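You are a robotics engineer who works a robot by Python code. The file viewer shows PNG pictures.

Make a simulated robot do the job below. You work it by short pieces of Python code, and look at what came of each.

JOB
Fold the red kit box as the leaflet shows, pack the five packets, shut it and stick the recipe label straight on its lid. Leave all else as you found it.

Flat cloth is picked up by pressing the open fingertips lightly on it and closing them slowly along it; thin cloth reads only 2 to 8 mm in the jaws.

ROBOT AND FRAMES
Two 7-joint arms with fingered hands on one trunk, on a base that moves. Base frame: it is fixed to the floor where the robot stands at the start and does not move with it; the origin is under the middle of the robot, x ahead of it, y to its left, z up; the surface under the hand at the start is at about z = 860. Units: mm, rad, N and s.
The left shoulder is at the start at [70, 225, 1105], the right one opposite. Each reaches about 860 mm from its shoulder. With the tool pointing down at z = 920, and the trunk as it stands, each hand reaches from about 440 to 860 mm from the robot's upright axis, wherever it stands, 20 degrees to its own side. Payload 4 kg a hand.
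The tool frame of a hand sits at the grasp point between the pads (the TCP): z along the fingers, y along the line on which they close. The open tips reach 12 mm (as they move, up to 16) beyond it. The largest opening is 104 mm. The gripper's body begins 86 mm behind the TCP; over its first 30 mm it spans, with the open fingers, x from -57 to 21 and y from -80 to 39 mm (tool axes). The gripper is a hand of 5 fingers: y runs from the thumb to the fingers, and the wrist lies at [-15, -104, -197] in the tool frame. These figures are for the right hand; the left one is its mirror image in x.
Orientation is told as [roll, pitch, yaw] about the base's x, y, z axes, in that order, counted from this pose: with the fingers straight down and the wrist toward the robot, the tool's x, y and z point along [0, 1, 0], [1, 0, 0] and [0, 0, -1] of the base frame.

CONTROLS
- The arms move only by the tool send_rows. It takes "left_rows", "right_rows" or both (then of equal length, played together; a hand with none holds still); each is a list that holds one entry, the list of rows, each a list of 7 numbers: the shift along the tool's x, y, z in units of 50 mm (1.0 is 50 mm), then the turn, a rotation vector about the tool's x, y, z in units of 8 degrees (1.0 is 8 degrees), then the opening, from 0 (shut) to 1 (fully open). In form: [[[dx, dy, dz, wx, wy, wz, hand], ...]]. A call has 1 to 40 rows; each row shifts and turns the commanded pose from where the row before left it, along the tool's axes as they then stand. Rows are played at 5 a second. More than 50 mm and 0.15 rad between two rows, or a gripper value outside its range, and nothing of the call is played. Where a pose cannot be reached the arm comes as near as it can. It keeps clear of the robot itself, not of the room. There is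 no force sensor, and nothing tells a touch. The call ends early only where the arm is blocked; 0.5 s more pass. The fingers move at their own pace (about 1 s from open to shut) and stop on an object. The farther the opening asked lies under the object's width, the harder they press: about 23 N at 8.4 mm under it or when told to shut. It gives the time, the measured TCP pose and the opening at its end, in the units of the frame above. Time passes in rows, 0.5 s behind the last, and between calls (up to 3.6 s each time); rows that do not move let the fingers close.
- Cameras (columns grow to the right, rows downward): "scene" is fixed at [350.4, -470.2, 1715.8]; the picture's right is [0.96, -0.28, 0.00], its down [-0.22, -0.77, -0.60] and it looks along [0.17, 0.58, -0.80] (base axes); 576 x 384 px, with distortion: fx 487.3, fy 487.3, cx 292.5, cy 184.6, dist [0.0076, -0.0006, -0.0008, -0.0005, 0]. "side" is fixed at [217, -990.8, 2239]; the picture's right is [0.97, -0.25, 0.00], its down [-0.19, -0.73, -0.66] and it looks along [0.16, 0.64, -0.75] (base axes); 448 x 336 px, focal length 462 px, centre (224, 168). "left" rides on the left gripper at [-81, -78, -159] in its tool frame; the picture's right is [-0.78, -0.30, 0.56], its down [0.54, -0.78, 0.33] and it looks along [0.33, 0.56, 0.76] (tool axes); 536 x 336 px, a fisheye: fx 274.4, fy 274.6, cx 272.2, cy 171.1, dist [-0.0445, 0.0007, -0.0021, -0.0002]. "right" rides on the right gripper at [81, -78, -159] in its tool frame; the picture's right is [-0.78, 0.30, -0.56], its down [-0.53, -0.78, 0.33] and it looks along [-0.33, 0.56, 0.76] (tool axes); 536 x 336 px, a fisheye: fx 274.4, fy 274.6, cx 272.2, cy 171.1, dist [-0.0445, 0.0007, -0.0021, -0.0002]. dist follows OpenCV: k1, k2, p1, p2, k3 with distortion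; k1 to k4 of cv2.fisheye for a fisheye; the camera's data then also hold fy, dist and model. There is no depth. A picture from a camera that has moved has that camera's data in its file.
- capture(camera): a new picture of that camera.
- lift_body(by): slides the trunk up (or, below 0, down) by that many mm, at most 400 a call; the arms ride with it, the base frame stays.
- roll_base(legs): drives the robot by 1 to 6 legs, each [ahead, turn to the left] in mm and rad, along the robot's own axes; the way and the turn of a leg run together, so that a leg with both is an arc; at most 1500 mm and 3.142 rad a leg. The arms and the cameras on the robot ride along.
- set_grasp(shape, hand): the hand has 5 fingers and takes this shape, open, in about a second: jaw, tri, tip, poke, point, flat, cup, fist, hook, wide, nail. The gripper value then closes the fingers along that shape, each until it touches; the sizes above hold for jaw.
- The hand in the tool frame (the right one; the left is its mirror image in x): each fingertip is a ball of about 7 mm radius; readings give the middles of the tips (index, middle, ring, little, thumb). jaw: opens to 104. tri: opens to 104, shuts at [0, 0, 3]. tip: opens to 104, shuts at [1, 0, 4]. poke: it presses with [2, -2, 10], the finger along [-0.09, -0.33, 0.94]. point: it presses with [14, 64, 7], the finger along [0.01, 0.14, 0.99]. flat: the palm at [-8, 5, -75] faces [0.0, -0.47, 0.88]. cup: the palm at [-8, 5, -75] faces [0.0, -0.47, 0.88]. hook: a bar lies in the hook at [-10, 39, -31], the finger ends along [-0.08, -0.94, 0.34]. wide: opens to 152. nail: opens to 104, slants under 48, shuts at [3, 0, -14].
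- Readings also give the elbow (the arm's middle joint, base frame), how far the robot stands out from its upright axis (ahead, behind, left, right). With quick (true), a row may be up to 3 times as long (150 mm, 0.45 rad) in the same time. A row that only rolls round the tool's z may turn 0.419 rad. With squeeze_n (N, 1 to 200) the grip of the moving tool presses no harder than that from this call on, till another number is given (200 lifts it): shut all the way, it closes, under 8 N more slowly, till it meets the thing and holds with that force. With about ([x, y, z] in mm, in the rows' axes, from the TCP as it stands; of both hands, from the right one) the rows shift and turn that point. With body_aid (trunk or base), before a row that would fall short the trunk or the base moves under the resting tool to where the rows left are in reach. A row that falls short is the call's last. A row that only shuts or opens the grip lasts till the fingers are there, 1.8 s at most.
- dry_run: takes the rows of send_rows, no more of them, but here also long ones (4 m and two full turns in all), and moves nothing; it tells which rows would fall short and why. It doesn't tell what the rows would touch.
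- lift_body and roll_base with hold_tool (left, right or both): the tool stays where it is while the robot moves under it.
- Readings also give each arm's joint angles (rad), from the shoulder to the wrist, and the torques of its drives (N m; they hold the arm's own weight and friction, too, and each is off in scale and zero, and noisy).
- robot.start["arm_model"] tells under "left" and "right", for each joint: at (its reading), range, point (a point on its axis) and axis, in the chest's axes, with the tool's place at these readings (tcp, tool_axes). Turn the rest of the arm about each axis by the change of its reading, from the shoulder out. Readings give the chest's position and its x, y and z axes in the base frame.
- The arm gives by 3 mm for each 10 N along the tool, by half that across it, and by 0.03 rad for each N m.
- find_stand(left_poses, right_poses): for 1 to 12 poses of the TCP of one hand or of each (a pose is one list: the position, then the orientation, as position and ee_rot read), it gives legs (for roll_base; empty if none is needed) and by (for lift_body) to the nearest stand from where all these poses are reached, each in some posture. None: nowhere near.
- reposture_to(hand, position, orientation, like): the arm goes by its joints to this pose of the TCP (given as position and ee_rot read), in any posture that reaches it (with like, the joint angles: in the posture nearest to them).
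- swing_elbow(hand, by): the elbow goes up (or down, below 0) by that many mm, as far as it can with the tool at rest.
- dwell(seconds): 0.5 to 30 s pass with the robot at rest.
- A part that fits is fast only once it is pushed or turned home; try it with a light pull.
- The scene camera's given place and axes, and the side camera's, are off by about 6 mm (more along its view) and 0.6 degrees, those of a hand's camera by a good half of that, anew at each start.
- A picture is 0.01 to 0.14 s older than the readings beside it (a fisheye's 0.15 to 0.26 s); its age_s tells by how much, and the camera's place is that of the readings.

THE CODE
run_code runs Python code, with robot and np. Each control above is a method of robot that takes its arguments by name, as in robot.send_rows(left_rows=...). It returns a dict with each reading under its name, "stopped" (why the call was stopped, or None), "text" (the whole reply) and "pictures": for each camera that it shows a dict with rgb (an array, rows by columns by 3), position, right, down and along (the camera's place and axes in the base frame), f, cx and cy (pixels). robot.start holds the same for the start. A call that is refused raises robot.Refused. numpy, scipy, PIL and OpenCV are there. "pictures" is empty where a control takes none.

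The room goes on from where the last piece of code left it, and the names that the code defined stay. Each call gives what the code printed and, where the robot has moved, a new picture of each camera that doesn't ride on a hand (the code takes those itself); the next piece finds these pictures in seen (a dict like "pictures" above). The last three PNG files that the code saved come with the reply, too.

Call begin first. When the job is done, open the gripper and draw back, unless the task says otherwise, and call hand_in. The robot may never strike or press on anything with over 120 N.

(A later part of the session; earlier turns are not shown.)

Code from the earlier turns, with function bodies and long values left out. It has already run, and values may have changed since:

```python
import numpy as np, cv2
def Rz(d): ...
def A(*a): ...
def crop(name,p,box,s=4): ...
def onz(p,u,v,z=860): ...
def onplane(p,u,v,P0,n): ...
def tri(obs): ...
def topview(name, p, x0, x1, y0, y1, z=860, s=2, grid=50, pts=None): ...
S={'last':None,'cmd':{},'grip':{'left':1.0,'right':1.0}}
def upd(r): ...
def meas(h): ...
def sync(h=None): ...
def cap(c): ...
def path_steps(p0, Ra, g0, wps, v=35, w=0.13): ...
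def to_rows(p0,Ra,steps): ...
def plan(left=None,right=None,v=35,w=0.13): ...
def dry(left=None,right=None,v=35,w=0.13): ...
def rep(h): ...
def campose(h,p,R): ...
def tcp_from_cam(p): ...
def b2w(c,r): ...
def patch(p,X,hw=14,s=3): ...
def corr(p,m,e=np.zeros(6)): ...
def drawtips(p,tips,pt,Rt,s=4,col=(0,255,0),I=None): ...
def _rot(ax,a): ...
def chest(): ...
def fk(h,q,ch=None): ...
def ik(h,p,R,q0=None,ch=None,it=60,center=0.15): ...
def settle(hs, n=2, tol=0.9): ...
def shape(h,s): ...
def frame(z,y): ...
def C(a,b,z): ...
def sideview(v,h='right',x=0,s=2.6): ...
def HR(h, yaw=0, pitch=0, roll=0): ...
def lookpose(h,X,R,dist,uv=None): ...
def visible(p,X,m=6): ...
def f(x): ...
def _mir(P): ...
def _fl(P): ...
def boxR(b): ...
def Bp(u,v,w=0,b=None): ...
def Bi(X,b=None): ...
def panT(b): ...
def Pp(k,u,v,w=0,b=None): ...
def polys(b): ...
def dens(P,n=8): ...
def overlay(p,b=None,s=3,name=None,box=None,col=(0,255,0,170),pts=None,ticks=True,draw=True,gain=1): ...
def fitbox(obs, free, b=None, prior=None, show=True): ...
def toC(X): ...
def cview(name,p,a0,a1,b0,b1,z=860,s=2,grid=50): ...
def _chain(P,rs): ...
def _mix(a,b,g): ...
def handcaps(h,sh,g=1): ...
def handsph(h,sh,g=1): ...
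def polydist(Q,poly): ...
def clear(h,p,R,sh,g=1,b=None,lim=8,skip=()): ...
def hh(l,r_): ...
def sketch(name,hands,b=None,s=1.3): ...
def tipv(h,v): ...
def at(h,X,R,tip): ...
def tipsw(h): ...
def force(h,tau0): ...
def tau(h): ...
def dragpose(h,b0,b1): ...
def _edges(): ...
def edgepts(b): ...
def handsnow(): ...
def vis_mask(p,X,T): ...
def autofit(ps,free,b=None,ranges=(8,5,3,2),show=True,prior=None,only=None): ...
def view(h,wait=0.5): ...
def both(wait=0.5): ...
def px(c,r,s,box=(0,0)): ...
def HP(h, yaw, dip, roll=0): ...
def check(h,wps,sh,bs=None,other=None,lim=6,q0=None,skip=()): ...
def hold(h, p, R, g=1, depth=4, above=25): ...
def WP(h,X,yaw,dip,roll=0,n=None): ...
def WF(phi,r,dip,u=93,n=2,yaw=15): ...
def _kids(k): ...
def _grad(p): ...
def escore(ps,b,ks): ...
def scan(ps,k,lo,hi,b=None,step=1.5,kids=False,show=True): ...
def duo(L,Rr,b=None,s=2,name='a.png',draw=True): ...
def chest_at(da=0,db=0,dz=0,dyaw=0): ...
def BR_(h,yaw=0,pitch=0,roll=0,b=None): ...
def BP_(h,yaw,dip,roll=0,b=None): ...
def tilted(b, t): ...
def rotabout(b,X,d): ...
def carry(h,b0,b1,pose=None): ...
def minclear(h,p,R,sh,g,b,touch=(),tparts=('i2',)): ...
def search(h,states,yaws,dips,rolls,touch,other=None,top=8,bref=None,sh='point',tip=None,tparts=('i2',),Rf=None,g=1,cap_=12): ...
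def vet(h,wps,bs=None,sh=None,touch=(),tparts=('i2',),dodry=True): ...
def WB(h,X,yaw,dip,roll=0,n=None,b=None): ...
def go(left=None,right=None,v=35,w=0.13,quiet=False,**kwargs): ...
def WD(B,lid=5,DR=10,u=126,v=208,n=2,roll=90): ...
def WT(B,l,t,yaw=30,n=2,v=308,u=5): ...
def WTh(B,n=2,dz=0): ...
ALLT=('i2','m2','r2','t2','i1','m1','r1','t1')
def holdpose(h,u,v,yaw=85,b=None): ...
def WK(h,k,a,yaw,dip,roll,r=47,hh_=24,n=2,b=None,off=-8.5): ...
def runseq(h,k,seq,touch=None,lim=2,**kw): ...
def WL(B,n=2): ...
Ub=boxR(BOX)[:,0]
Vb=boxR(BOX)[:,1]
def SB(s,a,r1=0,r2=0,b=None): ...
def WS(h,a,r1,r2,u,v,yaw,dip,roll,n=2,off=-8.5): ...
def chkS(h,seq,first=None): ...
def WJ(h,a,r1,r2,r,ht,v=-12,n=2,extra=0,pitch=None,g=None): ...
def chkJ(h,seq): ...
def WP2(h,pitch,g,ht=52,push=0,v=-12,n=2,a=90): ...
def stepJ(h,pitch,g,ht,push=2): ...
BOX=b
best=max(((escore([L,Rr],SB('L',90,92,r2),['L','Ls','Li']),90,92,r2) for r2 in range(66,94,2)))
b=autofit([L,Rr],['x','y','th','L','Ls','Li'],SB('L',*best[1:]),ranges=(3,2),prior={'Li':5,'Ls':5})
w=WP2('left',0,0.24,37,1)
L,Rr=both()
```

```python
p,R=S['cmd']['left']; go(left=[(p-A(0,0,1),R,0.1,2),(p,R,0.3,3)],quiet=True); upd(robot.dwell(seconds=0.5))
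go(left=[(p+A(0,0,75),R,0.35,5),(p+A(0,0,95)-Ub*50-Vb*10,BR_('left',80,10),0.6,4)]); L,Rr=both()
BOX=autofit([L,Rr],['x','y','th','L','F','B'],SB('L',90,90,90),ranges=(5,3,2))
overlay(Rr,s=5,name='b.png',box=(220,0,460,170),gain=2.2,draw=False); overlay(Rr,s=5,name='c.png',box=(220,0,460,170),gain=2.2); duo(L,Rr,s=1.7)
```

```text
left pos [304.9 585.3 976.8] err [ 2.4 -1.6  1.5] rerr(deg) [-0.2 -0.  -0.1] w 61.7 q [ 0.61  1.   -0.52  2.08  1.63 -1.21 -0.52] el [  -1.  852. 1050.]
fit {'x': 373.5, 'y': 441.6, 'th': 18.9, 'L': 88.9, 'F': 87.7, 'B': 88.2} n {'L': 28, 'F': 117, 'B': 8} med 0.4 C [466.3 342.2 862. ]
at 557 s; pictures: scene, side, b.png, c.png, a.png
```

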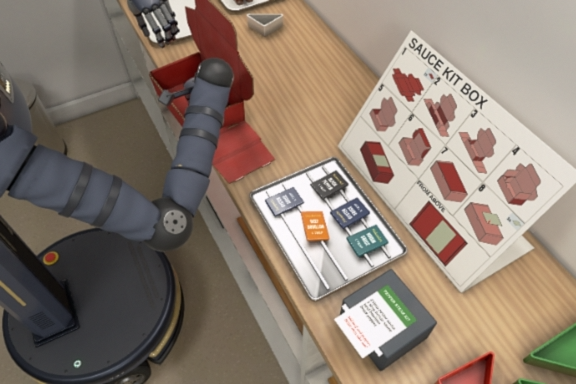

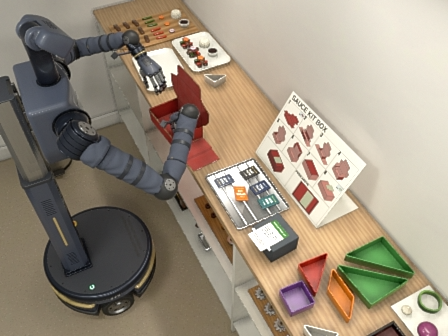

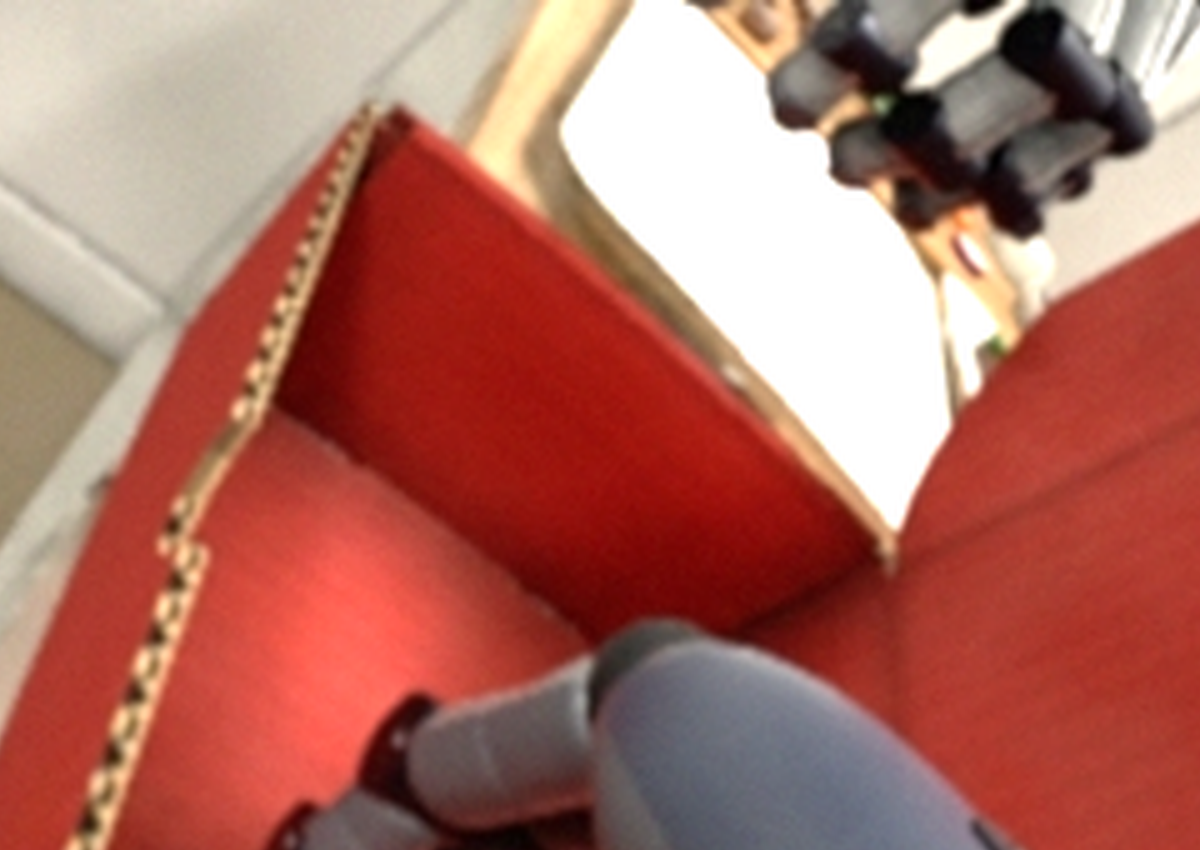

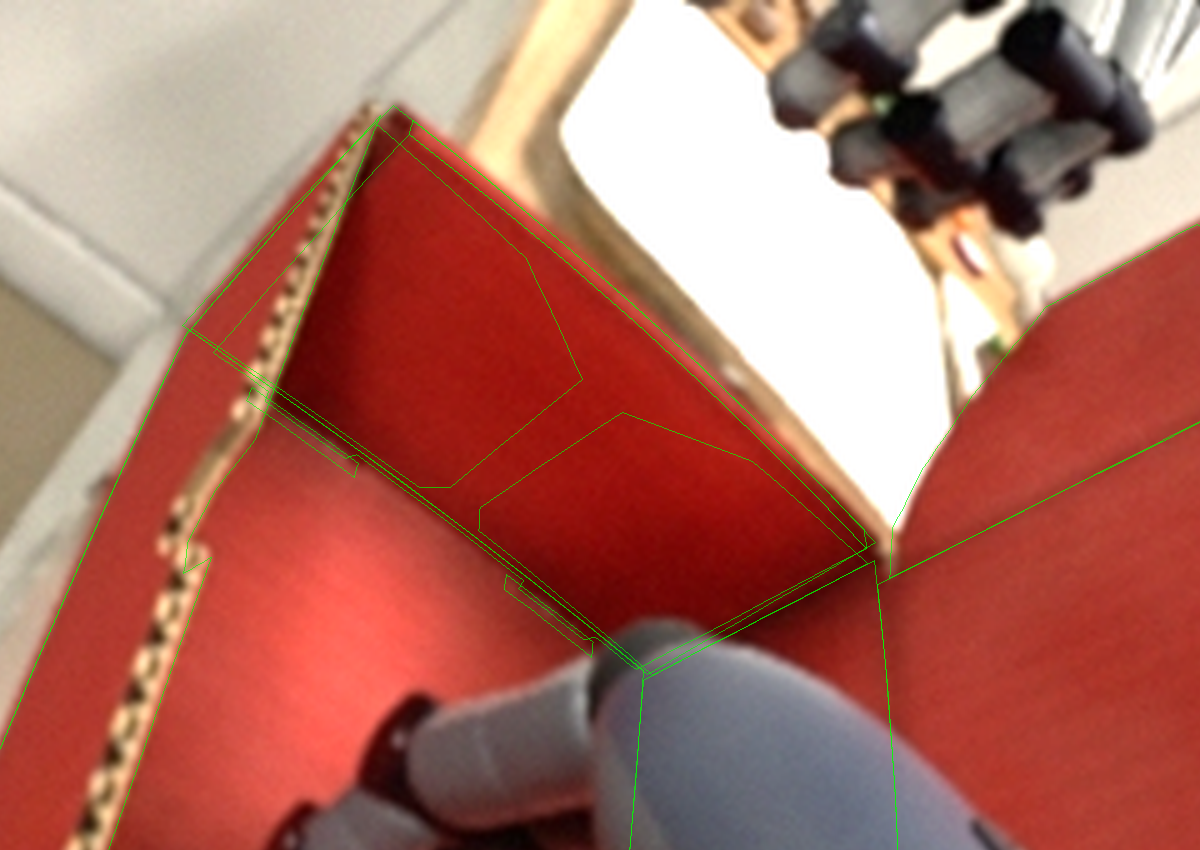

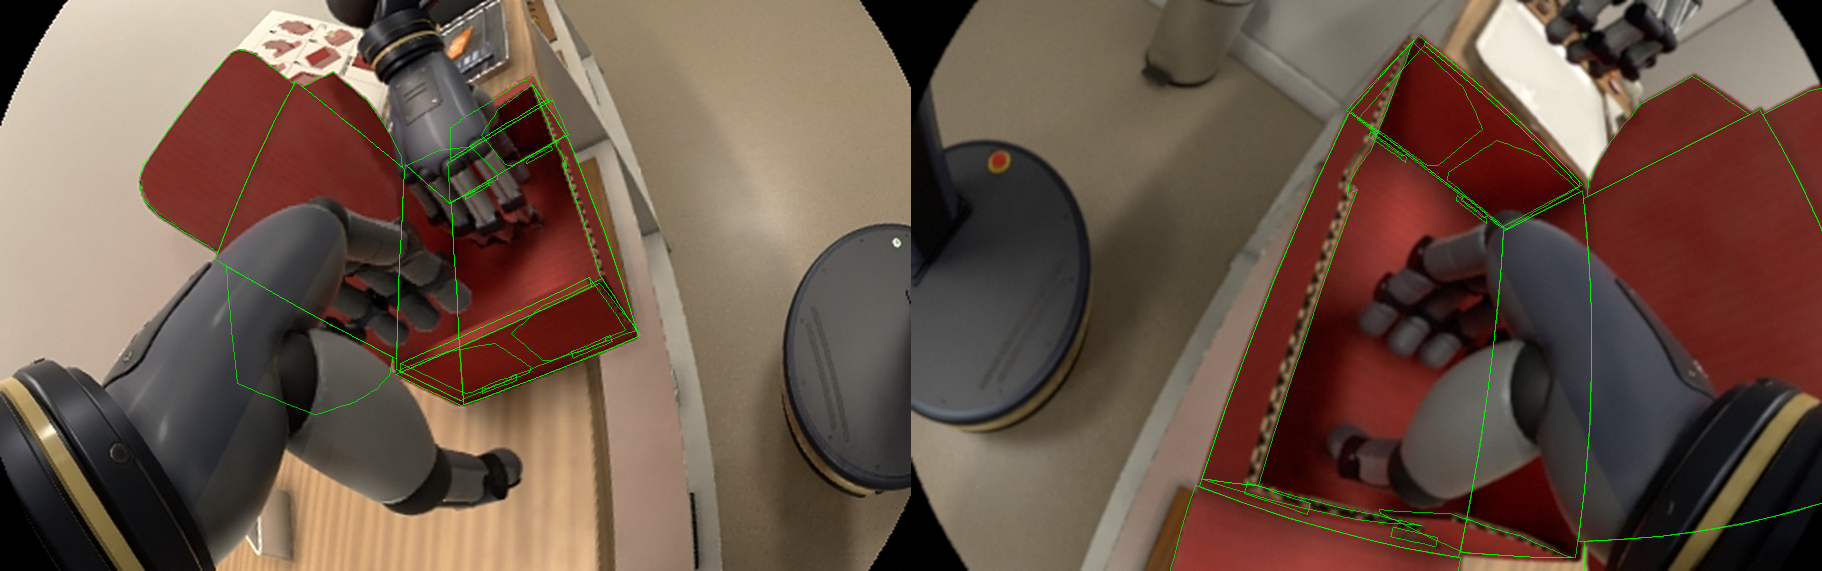

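```python
BOX.update(Ls=90,Li=90,FL=90,BL=90); Ub=boxR(BOX)[:,0]; Vb=boxR(BOX)[:,1]
p,R=S['cmd']['right']; wr=[(A(p[0],p[1],885),R,0.4,2),(A(p[0],p[1],965)-Vb*10,R,0.4),(C(440,90,1020),HR('right',55,15),0.6)]
if vet('right',wr,touch=('base','counter'),tparts=ALLT)>0: go(right=wr,quiet=True); shape('right','point')
Rl=BR_('left',90); X=Bp(-105.5,-12,45)
wl=[(X+A(0,0,60),Rl,0.35),(X,Rl,0.35,4)]
if vet('left',wl)>2:
    go(left=wl,quiet=True); settle('left'); go(left=[(X,Rl,0,1),(X,Rl,0,2)]); L,Rr=both()
    BOX=autofit([L,Rr],['x','y','th','F','B'],ranges=(10,8,5,3,2))
    tg=C(476,338,0); B1=dict(BOX,x=tg[0],y=tg[1],th=4.0)
    p,R=carry('left',BOX,B1); wl=[(S['cmd']['left'][0]+A(0,0,1.5),Rl,0,1),(p+A(0,0,1.5),R,0,10),(p,R,0,1)]
    r=dry(left=wl)
    if 'every row' in r['text']:
        go(left=wl); L,Rr=both(); BOX=autofit([L,Rr],['x','y','th','F','B'],B1,ranges=(14,10,8,5,3,2)); duo(L,Rr,s=1.7); print(toC(Pp('Ri',226,-62,0)))
```

```text
vet right min (5.1, 'FR:t0', 0) of 23 hands 110.2
vet left min (11.1, 'Li:i1', 7) of 8 hands 245.1
left pos [328.4 537.8 908.1] err [0.5 0.4 1.1] rerr(deg) [-0.1  0.2 -0.1] w 3.7 q [ 0.73  0.76 -0.78  1.94  1.42 -1.34 -0.56] el [  64.  810. 1021.]
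fit {'x': 377.6, 'y': 444.3, 'th': 20.6, 'F': 86.0, 'B': 88.1} n {'F': 66, 'B': 15} med 0.32 C [470.9 343.9 862. ]
DRY: every row is in reach
left fingertips at the last pose, as now bent (base frame): [[362.0, 536.0, 903.0], [374.0, 538.0, 903.0], [391.0, 539.0, 908.0], [405.0, 543.0, 920.0], [362.0, 555.0, 905.0]]
left pos [363.4 541.  906.8] err [ 0.4 -2.2 -0.2] rerr(deg) [-0.   0.2  0.2] w 1.0 q [ 0.86  0.63 -0.82  1.67  1.55 -1.49 -0.93] el [ 111.  786. 1028.]
fit {'x': 393.6, 'y': 444.2, 'th': 11.1, 'F': 87.6, 'B': 88.1} n {'F': 114, 'B': 19} med 0.27 C [486.4 340.  862. ]
[414.919 116.828 862.   ]
at 570 s; pictures: scene, side, a.png
```

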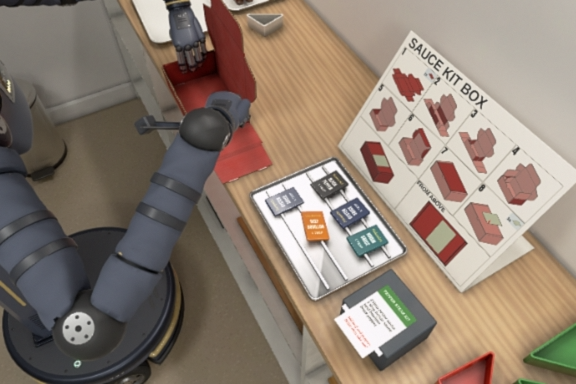

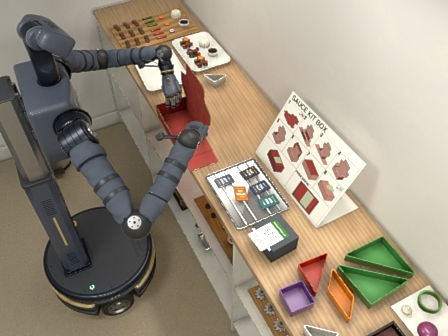

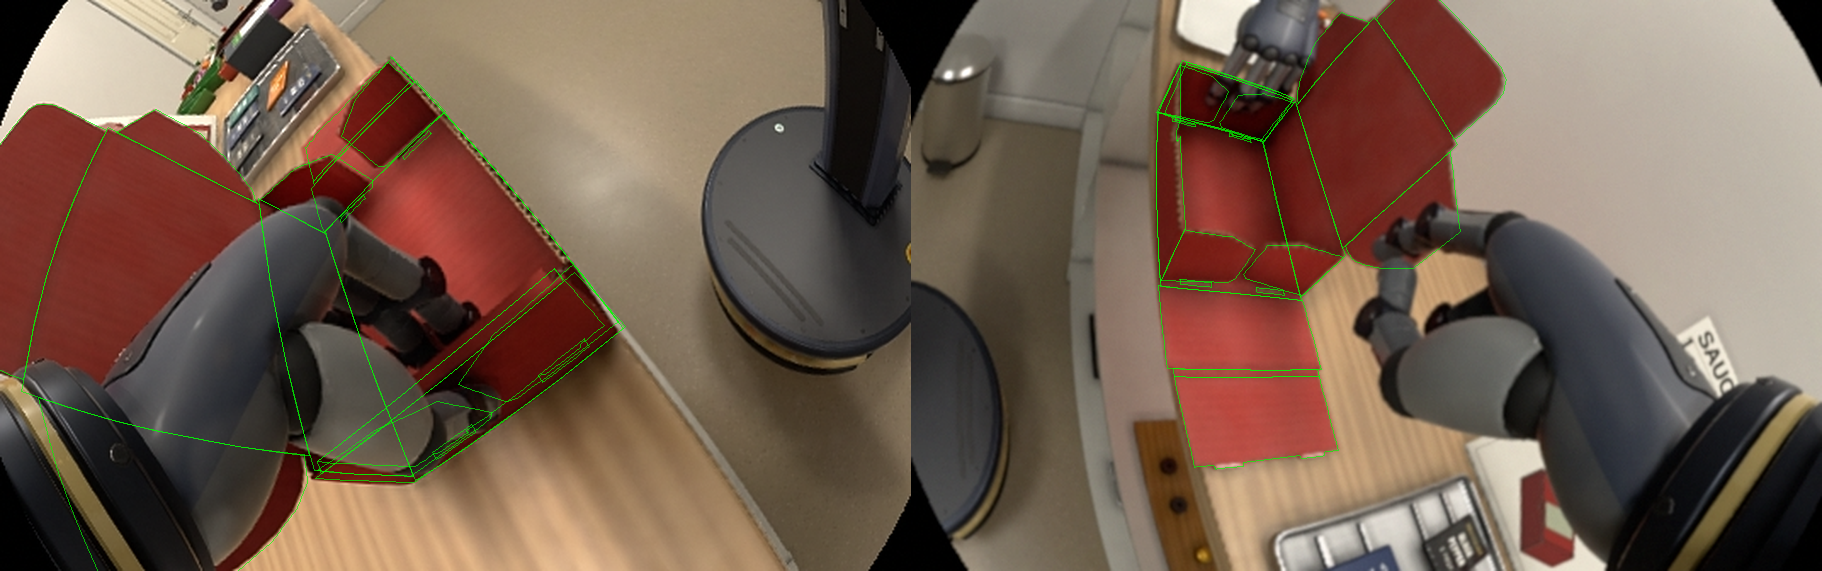

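```python
p,R=S['cmd']['left']; go(left=[(p+A(0,0,2),R,0,1),(p+C(-10,-4,2),Rz(-7)@R,0,6),(p+C(-10,-4,0),Rz(-7)@R,0,1)])
L,Rr=both(); g=rotabout(BOX,p,-5); g['x']-=10; g['y']-=6; BOX=autofit([L,Rr],['x','y','th','F','B'],g,ranges=(14,10,8,5,3,2)); print(toC(Pp('Ri',226,-62,0)))
p,R=S['cmd']['left']; go(left=[(p,R,0.15,2),(p,R,0.35,2),(p+A(0,0,62),R,0.35,4)],quiet=True)
L,Rr=both(); BOX=autofit([L,Rr],['x','y','th','F','B','FR','BR'],ranges=(8,5,3,2)); duo(L,Rr,s=1.7); print(toC(Pp('Ri',226,-62,0)))
```

```text
left pos [354.5 535.8 906.8] err [ 0.3 -1.2 -0.2] rerr(deg) [-0.   0.3 -0.1] w 1.5 q [ 0.87  0.61 -0.83  1.66  1.59 -1.55 -1.02] el [ 110.  781. 1022.]
fit {'x': 382.2, 'y': 436.8, 'th': 8.2, 'F': 86.7, 'B': 88.3} n {'F': 112, 'B': 20} med 0.27 C [473.6 335.5 862. ]
[391.072 116.127 862.   ]
fit {'x': 382.1, 'y': 436.5, 'th': 8.1, 'F': 87.2, 'B': 88.2, 'FR': 92.1, 'BR': 103.3} n {'F': 115, 'B': 20, 'FR': 52, 'BR': 32} med 0.26 C [473.4 335.2 862. ]
[390.539 115.994 862.   ]
at 577 s; pictures: scene, side, a.png
```

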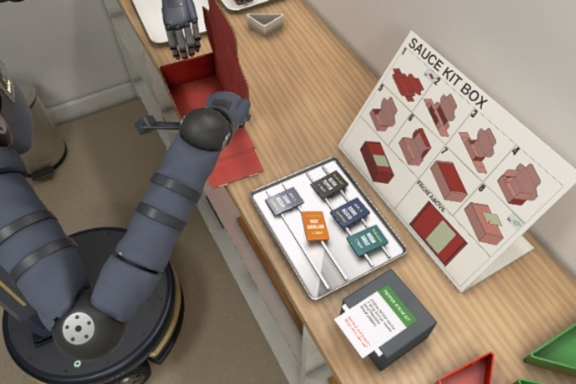

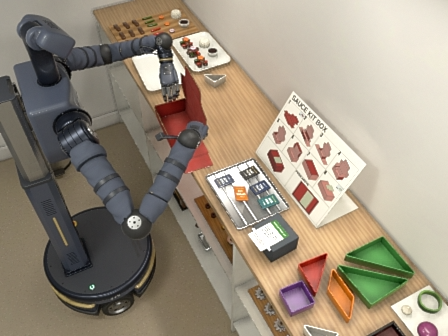

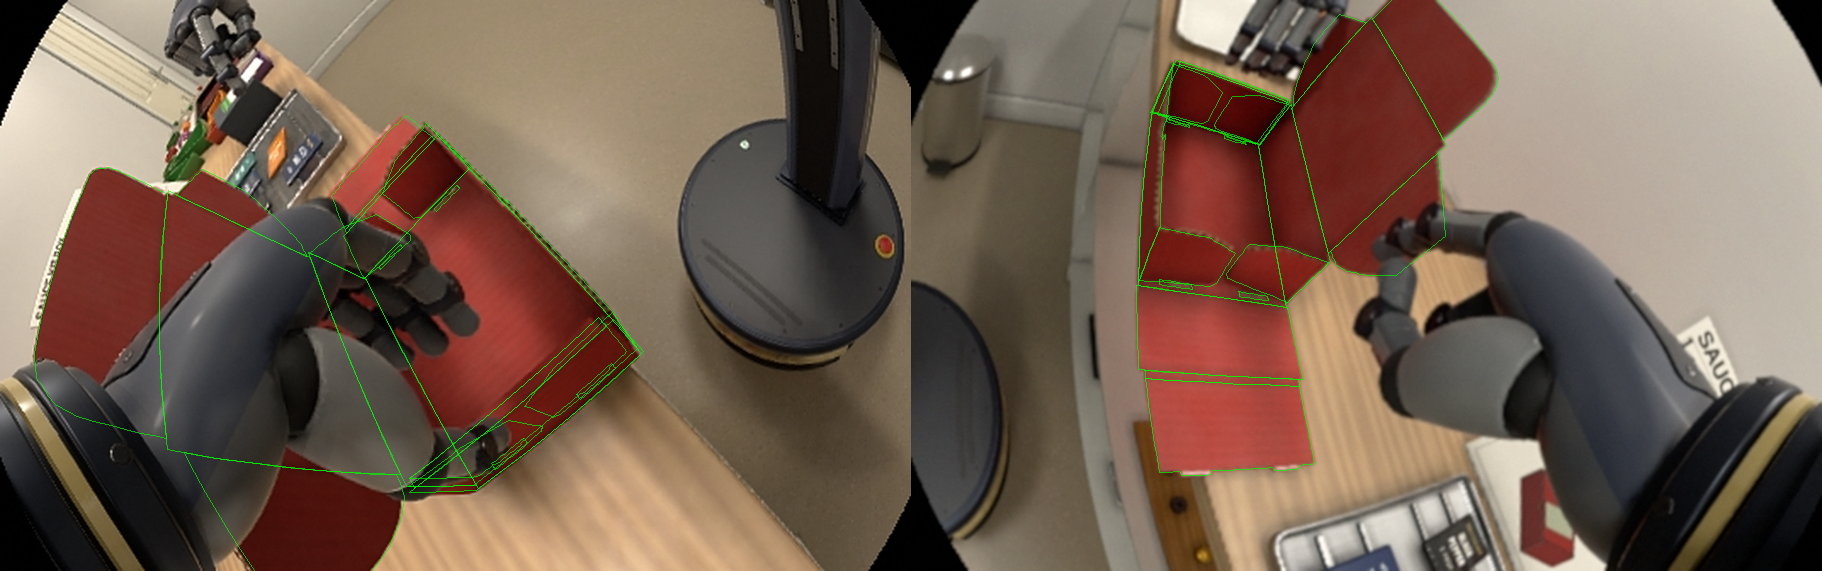

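```python
import inspect,os,glob
print(BOX); rep('left'); rep('right')
L,Rr=both(); duo(L,Rr); Sc=view('scene',0); overlay(Sc,s=2,name='b.png')
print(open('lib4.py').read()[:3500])
```

```text
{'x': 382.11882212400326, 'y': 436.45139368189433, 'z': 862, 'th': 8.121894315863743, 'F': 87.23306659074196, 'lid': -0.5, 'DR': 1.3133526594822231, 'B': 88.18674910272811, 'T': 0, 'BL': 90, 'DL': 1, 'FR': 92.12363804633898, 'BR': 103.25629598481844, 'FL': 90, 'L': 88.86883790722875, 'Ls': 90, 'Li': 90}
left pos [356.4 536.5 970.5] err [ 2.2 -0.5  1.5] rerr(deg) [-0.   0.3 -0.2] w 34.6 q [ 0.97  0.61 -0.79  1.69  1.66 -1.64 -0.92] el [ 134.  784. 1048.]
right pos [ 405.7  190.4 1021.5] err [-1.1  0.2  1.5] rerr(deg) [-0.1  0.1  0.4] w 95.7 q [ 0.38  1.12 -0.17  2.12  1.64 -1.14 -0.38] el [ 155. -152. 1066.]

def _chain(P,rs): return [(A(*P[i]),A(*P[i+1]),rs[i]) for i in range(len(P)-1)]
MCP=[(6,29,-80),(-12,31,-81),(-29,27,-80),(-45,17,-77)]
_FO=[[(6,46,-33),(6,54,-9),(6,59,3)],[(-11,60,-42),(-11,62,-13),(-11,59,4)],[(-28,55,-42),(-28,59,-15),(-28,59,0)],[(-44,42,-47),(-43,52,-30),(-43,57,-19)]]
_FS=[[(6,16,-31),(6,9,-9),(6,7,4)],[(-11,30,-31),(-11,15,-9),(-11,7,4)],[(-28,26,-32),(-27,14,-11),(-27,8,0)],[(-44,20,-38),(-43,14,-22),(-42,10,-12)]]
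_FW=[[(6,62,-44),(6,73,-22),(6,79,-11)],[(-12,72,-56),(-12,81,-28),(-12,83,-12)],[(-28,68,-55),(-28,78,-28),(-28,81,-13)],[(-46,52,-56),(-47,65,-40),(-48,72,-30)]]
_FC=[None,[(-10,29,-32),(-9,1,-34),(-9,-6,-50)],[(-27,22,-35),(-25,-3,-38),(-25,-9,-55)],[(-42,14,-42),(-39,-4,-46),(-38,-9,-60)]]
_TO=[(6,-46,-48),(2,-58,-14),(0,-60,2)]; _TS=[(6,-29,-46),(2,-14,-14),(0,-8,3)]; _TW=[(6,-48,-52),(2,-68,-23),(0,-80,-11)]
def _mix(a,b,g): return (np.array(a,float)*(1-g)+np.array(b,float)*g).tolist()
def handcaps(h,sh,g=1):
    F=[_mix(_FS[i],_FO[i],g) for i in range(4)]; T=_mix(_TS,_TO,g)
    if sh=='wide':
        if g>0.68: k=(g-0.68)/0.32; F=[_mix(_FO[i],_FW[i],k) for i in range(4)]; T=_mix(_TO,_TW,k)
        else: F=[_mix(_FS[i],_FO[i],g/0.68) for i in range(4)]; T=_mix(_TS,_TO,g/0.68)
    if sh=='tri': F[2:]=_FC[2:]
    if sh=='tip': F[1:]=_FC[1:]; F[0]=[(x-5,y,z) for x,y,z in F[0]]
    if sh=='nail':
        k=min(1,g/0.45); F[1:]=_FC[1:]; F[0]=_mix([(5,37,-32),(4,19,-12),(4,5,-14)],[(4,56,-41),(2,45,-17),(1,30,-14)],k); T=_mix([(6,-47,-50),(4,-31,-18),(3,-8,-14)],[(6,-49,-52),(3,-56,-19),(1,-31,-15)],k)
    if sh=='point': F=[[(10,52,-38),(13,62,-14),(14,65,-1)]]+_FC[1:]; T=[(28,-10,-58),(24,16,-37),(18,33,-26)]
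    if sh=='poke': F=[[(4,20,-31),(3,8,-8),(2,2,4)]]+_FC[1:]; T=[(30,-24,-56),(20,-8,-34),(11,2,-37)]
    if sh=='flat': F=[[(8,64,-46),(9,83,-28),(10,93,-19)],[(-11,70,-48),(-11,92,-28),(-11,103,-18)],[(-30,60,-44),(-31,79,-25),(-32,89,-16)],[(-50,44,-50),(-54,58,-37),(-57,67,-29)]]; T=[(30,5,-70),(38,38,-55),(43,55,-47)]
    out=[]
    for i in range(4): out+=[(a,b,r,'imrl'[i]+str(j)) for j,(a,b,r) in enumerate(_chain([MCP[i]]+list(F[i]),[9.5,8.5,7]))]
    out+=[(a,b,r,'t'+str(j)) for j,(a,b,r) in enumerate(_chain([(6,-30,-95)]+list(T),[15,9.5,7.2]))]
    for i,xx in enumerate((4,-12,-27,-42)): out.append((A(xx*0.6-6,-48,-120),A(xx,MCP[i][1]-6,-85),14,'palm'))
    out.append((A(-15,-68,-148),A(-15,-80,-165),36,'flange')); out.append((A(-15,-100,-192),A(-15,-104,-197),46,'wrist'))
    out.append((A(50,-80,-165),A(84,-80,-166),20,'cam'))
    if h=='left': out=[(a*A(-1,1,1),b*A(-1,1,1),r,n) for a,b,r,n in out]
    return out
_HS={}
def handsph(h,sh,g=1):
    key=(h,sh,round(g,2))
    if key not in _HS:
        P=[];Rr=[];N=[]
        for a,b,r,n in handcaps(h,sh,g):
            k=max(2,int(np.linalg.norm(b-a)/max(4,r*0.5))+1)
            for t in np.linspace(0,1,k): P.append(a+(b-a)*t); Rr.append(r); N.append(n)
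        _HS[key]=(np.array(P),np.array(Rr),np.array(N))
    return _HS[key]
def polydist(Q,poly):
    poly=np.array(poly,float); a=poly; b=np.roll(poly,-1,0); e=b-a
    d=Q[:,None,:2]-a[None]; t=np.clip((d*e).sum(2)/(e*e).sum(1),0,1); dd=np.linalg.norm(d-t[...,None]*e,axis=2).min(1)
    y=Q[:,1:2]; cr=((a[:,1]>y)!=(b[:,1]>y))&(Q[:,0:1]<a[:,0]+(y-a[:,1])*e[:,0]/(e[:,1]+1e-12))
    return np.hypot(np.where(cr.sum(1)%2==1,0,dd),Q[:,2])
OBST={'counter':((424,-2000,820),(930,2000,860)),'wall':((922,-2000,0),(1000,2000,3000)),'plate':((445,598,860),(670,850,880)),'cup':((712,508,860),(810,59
at 578 s; pictures: scene, side, b.png
```

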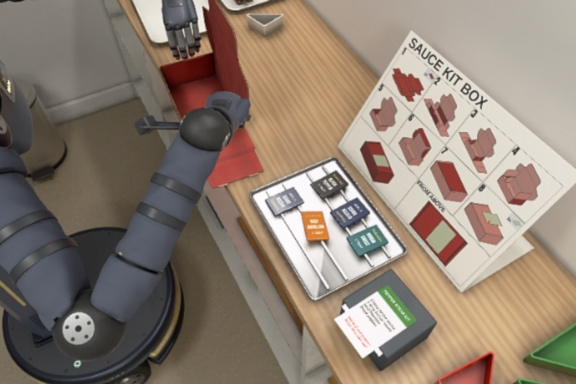

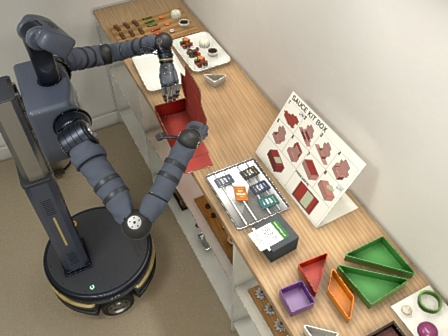

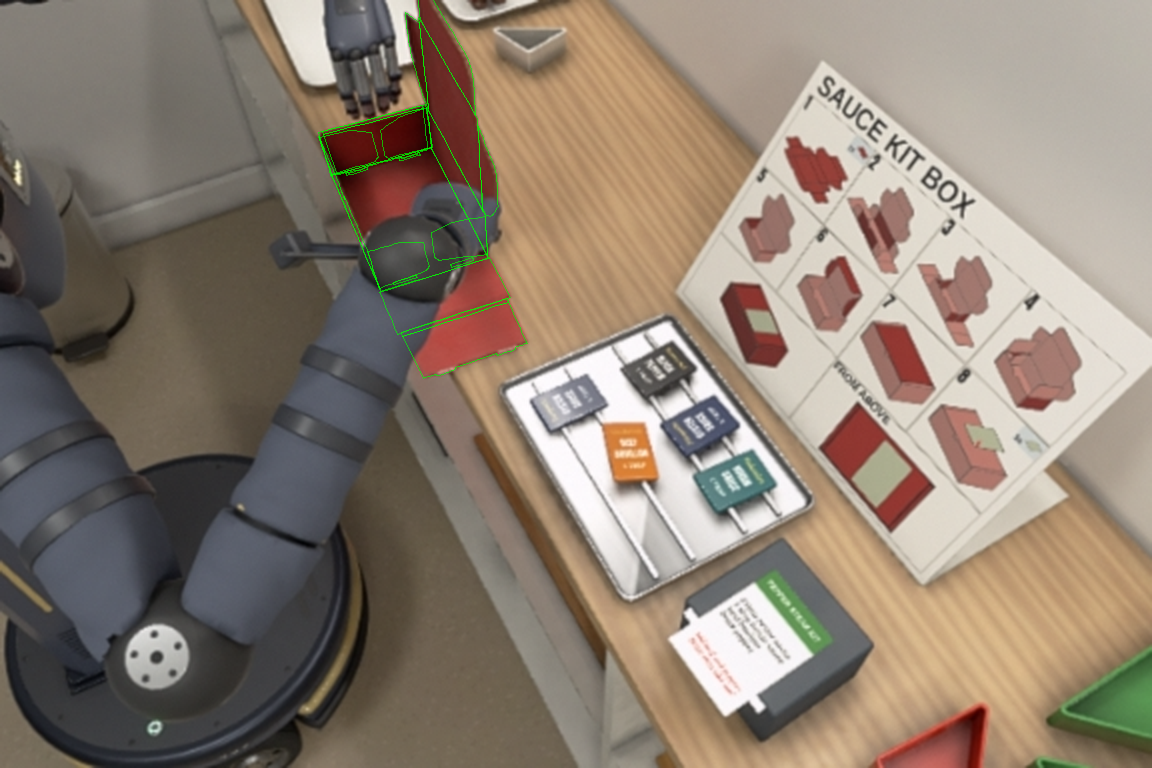

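View /tmp/a.png

```text
The path /tmp/a.png does not exist. Please provide a valid path.
```

```python
duo(L,Rr); print(os.getcwd()); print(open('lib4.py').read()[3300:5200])
```

```text
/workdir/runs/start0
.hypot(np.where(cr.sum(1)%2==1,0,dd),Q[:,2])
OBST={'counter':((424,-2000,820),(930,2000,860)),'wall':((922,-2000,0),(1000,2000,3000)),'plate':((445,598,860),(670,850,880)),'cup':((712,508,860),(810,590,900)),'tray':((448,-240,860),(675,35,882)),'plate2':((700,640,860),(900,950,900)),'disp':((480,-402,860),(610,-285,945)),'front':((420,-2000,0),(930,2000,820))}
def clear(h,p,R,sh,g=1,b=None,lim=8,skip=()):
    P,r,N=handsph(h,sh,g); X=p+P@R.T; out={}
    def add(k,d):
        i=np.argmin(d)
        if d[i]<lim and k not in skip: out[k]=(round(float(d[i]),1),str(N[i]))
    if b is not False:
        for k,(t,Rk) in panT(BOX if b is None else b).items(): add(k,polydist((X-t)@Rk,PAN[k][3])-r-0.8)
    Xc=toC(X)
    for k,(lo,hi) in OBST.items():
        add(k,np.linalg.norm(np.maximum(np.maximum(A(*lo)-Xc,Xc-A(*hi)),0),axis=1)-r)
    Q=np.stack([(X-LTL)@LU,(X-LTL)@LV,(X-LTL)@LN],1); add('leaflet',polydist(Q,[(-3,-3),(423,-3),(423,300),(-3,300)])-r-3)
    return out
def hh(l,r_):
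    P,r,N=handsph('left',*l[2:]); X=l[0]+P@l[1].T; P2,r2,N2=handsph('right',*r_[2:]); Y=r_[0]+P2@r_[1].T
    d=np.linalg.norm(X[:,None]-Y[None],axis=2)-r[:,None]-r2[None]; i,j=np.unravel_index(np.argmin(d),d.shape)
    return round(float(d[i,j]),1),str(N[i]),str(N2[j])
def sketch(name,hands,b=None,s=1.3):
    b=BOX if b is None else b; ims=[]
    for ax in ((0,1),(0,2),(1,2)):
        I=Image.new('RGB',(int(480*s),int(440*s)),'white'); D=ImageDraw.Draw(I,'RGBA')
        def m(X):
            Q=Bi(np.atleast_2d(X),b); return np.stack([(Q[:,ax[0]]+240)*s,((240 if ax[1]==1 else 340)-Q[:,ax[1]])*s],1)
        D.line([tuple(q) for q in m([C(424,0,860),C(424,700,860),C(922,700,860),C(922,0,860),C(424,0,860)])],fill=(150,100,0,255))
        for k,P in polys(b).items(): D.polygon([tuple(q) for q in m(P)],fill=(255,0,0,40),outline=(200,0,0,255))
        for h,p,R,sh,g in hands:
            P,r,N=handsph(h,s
at 578 s; pictures: none, as the robot has not moved
```

```python
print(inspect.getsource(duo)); print([(f,os.path.getmtime(f)) for f in glob.glob('*.png')][:10]); overlay(L,s=2,name='l.png'); overlay(Rr,s=2,name='r.png',gain=1.3)
```

```text
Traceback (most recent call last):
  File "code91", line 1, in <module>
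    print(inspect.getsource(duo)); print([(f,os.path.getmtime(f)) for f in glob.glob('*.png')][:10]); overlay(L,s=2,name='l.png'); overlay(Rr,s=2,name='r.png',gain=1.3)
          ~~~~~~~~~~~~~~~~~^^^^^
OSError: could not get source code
at 578 s; pictures: none, as the robot has not moved
```

```python
print([(f,os.path.getmtime(f)) for f in glob.glob('*.png')][:10]); overlay(L,s=2,name='l.png'); overlay(Rr,s=2,name='r.png',gain=1.3)
```

```text
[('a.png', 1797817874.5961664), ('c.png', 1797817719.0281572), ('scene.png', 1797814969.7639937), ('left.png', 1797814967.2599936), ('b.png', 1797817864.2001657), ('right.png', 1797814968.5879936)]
at 578 s; pictures: l.png, r.png
```

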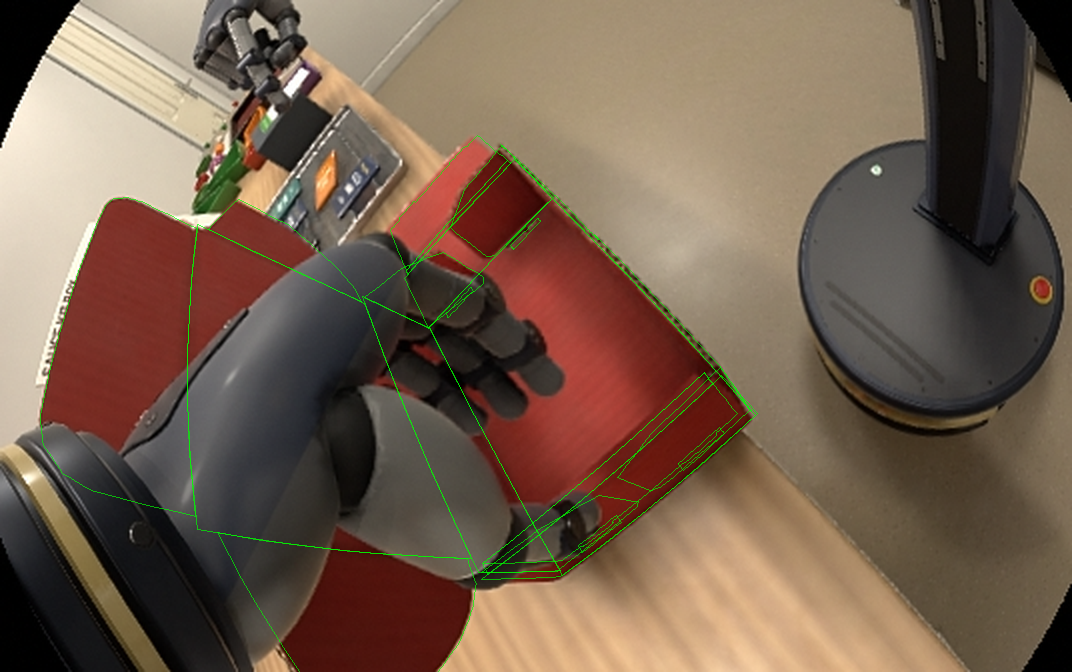

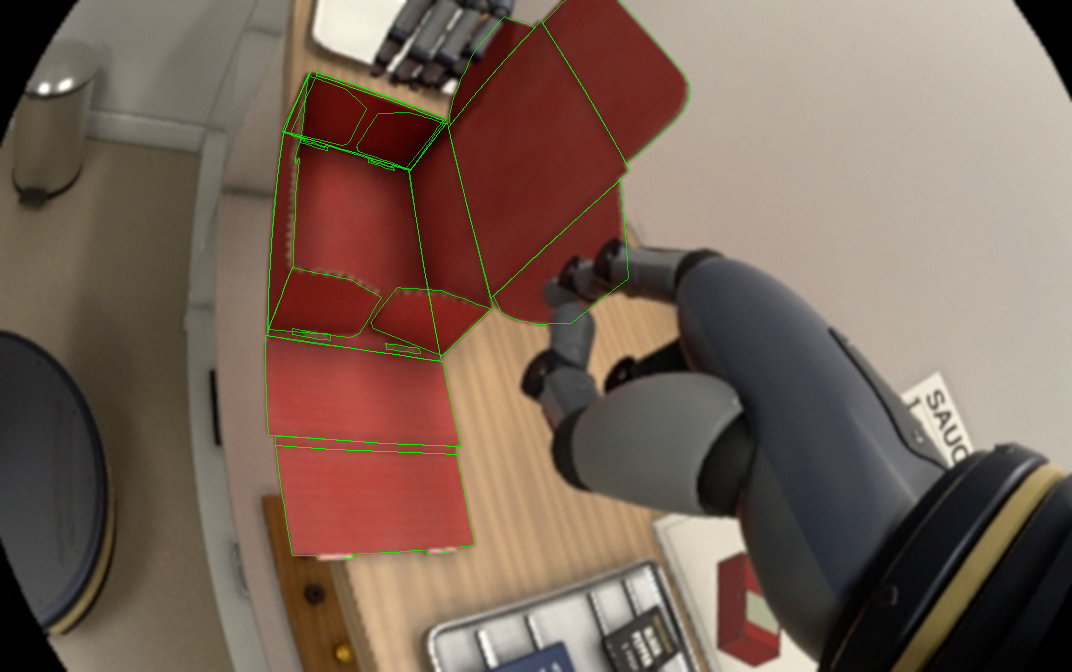

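```python
BOX.update(R=0,Rs=0,Ri=0)
Ub=boxR(BOX)[:,0]; Vb=boxR(BOX)[:,1]
PT=np.array(S['last']['right_fingertips'][0]); print(PT)
print('edge pts',toC(Pp('Ri',226,-62)).round(1),toC(Pp('Ri',226,-48)).round(1),toC(Pp('Ri',248,-61)).round(1),toC(Pp('Ri',248,61)).round(1))
pr,Rh=holdpose('left',-45,-17,86); print(clear('left',pr,Rh,'jaw',0.4,BOX,12))
seq=[(-10,0,0,226,-51,50,0,70),(0,0,0,226,-51,50,0,70),(10,3,3,226,-49,50,0,70),(22,5,5,226,-46,52,0,70),(35,5,5,226,-42,56,0,66),(50,5,5,228,-32,62,4,60),(64,4,4,230,-22,66,8,55),(78,4,4,232,-14,70,14,45),(90,5,5,233,-8,72,22,35),(91,14,14,234,-5,74,30,25),(92,22,22,234,-4,76,38,15),(92,31,31,234,-4,78,46,8),(92,40,40,234,-4,80,54,0),(92,48,48,234,-4,80,62,0),(91,55,55,234,-4,80,68,0)]
print(chkS('right',seq))
for a in seq:
    w=WS('right',*a); print(hh((pr,Rh,'jaw',0.4),(w[0],w[1],'point',1)),end=' ')
w0=WS('right',*seq[0]); print(clear('right',w0[0],w0[1],'point',1,BOX,12))
```

```text
[14.2 62.9 -0.1]
edge pts [390.5 116.  862. ] [404.5 114.7 862. ] [389.5  94.  862. ] [510.9  82.6 862. ]
{'base': (-0.3, 'm2'), 'FL': (9.4, 't0'), 'Ls': (8.8, 't0'), 'Li': (7.6, 't0'), 'counter': (2.5, 'm2')}
(-10, 0, 0) 13.6 counter:i2 0 0.5 894
(0, 0, 0) 4.3 Ri:i1 0 0.45 893
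(10, 3, 3) 8.0 Ri:i1 0 0.44 895
(22, 5, 5) 11.6 Ri:i1 0 0.47 895
(35, 5, 5) 13.9 Ri:i1 0 0.51 891
(50, 5, 5) 15.6 Ri:i1 0 0.49 887
(64, 4, 4) 16.6 Ri:i1 0 0.46 887
(78, 4, 4) 17.2 Ri:i1 0 0.45 892
(90, 5, 5) 17.6 Ri:i1 0 0.43 905
(91, 14, 14) 18.3 Ri:i1 0 0.44 926
(92, 22, 22) 18.7 Ri:i1 0 0.48 952
(92, 31, 31) 18.9 Ri:i1 0 0.52 979
(92, 40, 40) 17.4 DR:palm 0 0.58 1008
(92, 48, 48) 15.5 DR:palm 0 0.6 1035
(91, 55, 55) 13.9 DR:palm 0 0.62 1059
True
(227.9, 'm0', 'i2') (225.6, 'm0', 'i2') (220.2, 'm0', 'i2') (210.7, 'm0', 'i2') (198.4, 'm0', 'i2') (181.4, 'm0', 'i2') (162.3, 'm0', 'i2') (137.2, 'm0', 'i2') (110.6, 'm0', 'i2') (91.1, 'm0', 'i2') (73.5, 'm0', 'i2') (58.5, 'm0', 'i2') (46.9, 'm0', 'i2') (40.3, 'm0', 'i2') (39.1, 'm0', 'i2') {}
at 578 s; pictures: none, as the robot has not moved
```

```python
p,R=S['cmd']['left']
wl=[(pr+A(0,0,100),Rh,0.4),(pr+A(0,0,14),Rh,0.4)]
if vet('left',wl)>2:
    go(left=wl[:1]); upd(robot.dwell(seconds=0.5))
    hold('left',pr,Rh,0.4,depth=11,above=14)
    Rr=view('right'); overlay(Rr,s=2,name='r.png',gain=1.3)
```

```text
vet left min (7.8, 'Ls:t0', 9) of 10 hands 175.9
left pos [361.8 478.3 974.3] err [ 2.9 -0.3  0.8] rerr(deg) [-0.1  0.2 -0.1] w 40.2 q [ 0.97  0.55 -0.84  1.83  1.47 -1.47 -0.51] el [ 144.  770. 1041.]
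left pos [360.2 479.4 875. ] err [ 1.3  0.8 12.5] rerr(deg) [-0.  -0.4 -0.2] w 42.6 q [ 0.8   0.56 -0.91  1.76  1.36 -1.31 -0.67] el [ 113.  764. 1002.]
force [-0.2  1.8 23.5]
at 583 s; pictures: scene, side, r.png
```

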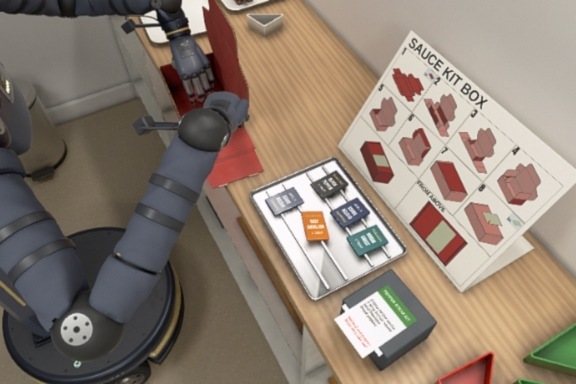

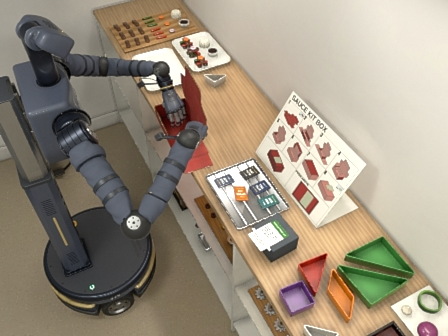

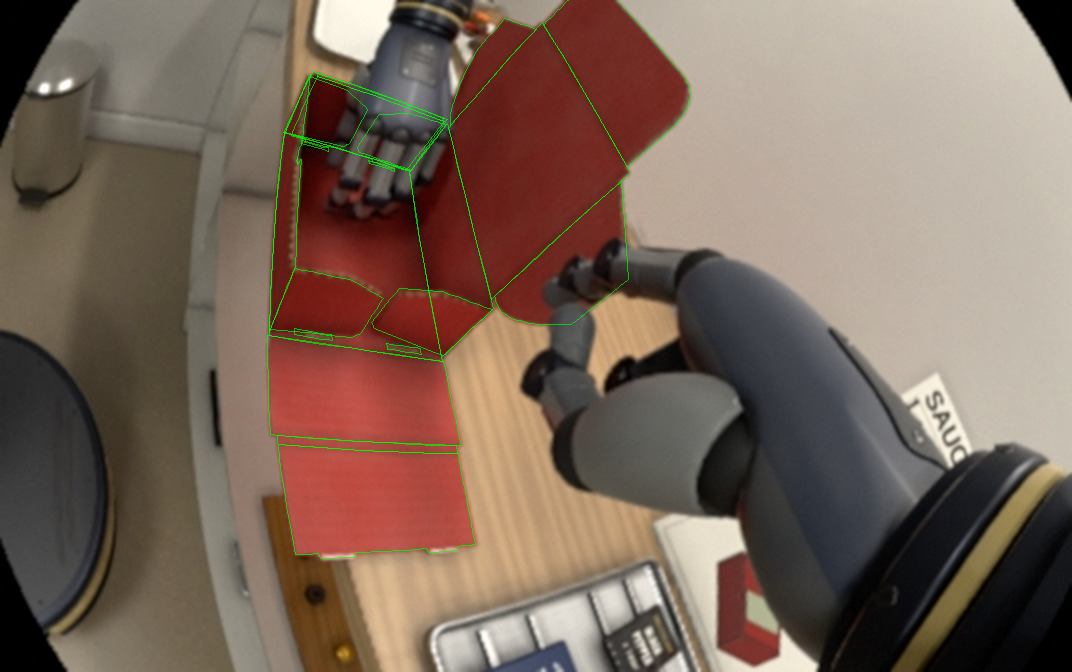

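```python
Sc=view('scene',0)
X,e=tri([(Rr,*px(265,497,2)),(Sc,237,219)]); print(toC(X),e)
crop('c.png',Sc,(200,170,340,370),5)
w0=WS('right',*seq[0])
pre=[WB('right',Bp(270,-105,70),50,15,35),(w0[0]+Ub*35-Vb*40,w0[1],1),w0]
print(vet('right',pre))
for w in pre:
    P,r,N=handsph('right','point',1); Xc=toC(w[0]+P@w[1].T); i=np.argmin(Xc[:,2]-r); print(Xc[i].round(),r[i],N[i], 'low parts max a', Xc[Xc[:,2]-r<845][:,0].max() if (Xc[:,2]-r<845).any() else None)
```

```text
[483.314 240.536 468.35 ] [0.2, 0.2]
vet right min (13.6, 'counter:i2', 22) of 23 hands 206.6
13.6
[298.   2. 889.] 8.5 l1 low parts max a None
[146. -53. 784.] 46.0 wrist low parts max a 360.3254722699921
[189. -22. 784.] 46.0 wrist low parts max a 403.42986200900395
at 583 s; pictures: scene, side, c.png
```

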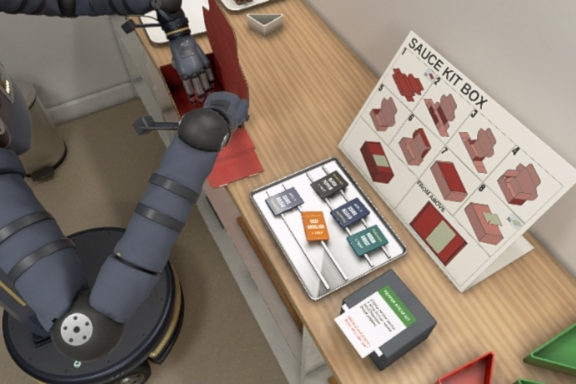

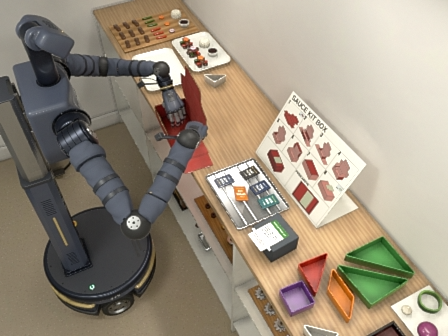

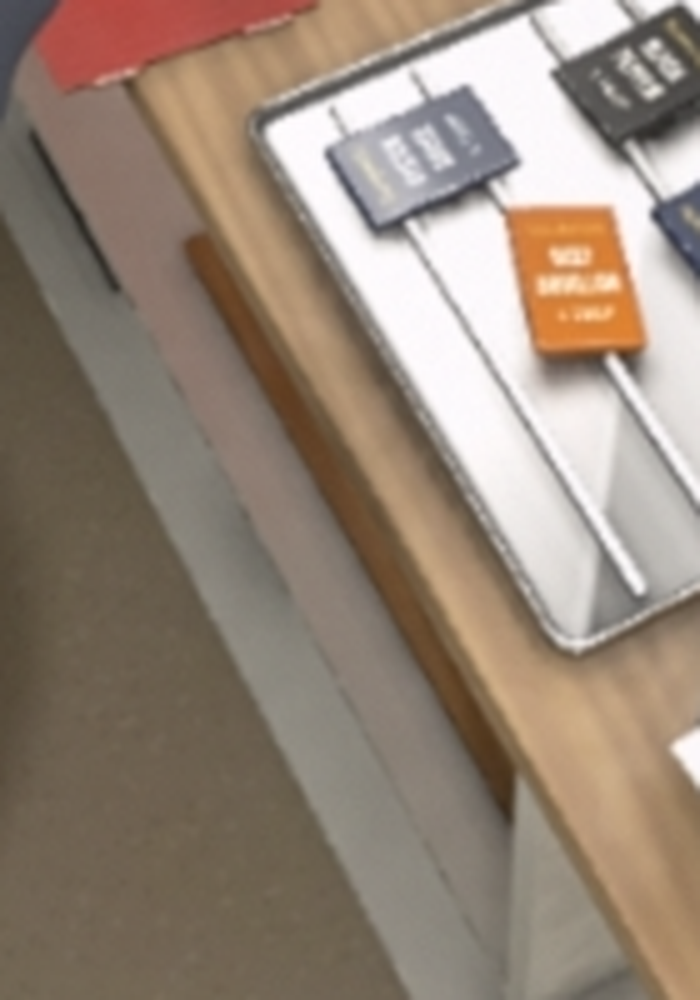

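```python
ok=go(right=pre); settle('right')
print(Bi(tipsw('right'))[0].round(1))
L,Rr=both(); overlay(L,s=2,name='l.png'); overlay(Rr,s=2,name='r.png',gain=1.3)
```

```text
right pos [308.5 209.7 801.6] err [ 0.9 -1.2  1.1] rerr(deg) [-0.2 -0.3 -0.2] w 95.7 q [-0.51  0.22  0.2   1.7   2.25 -0.89 -0.84] el [-99.  21. 905.]
[222.  -51.2 -28.3]
at 589 s; pictures: scene, side, l.png, r.png
```

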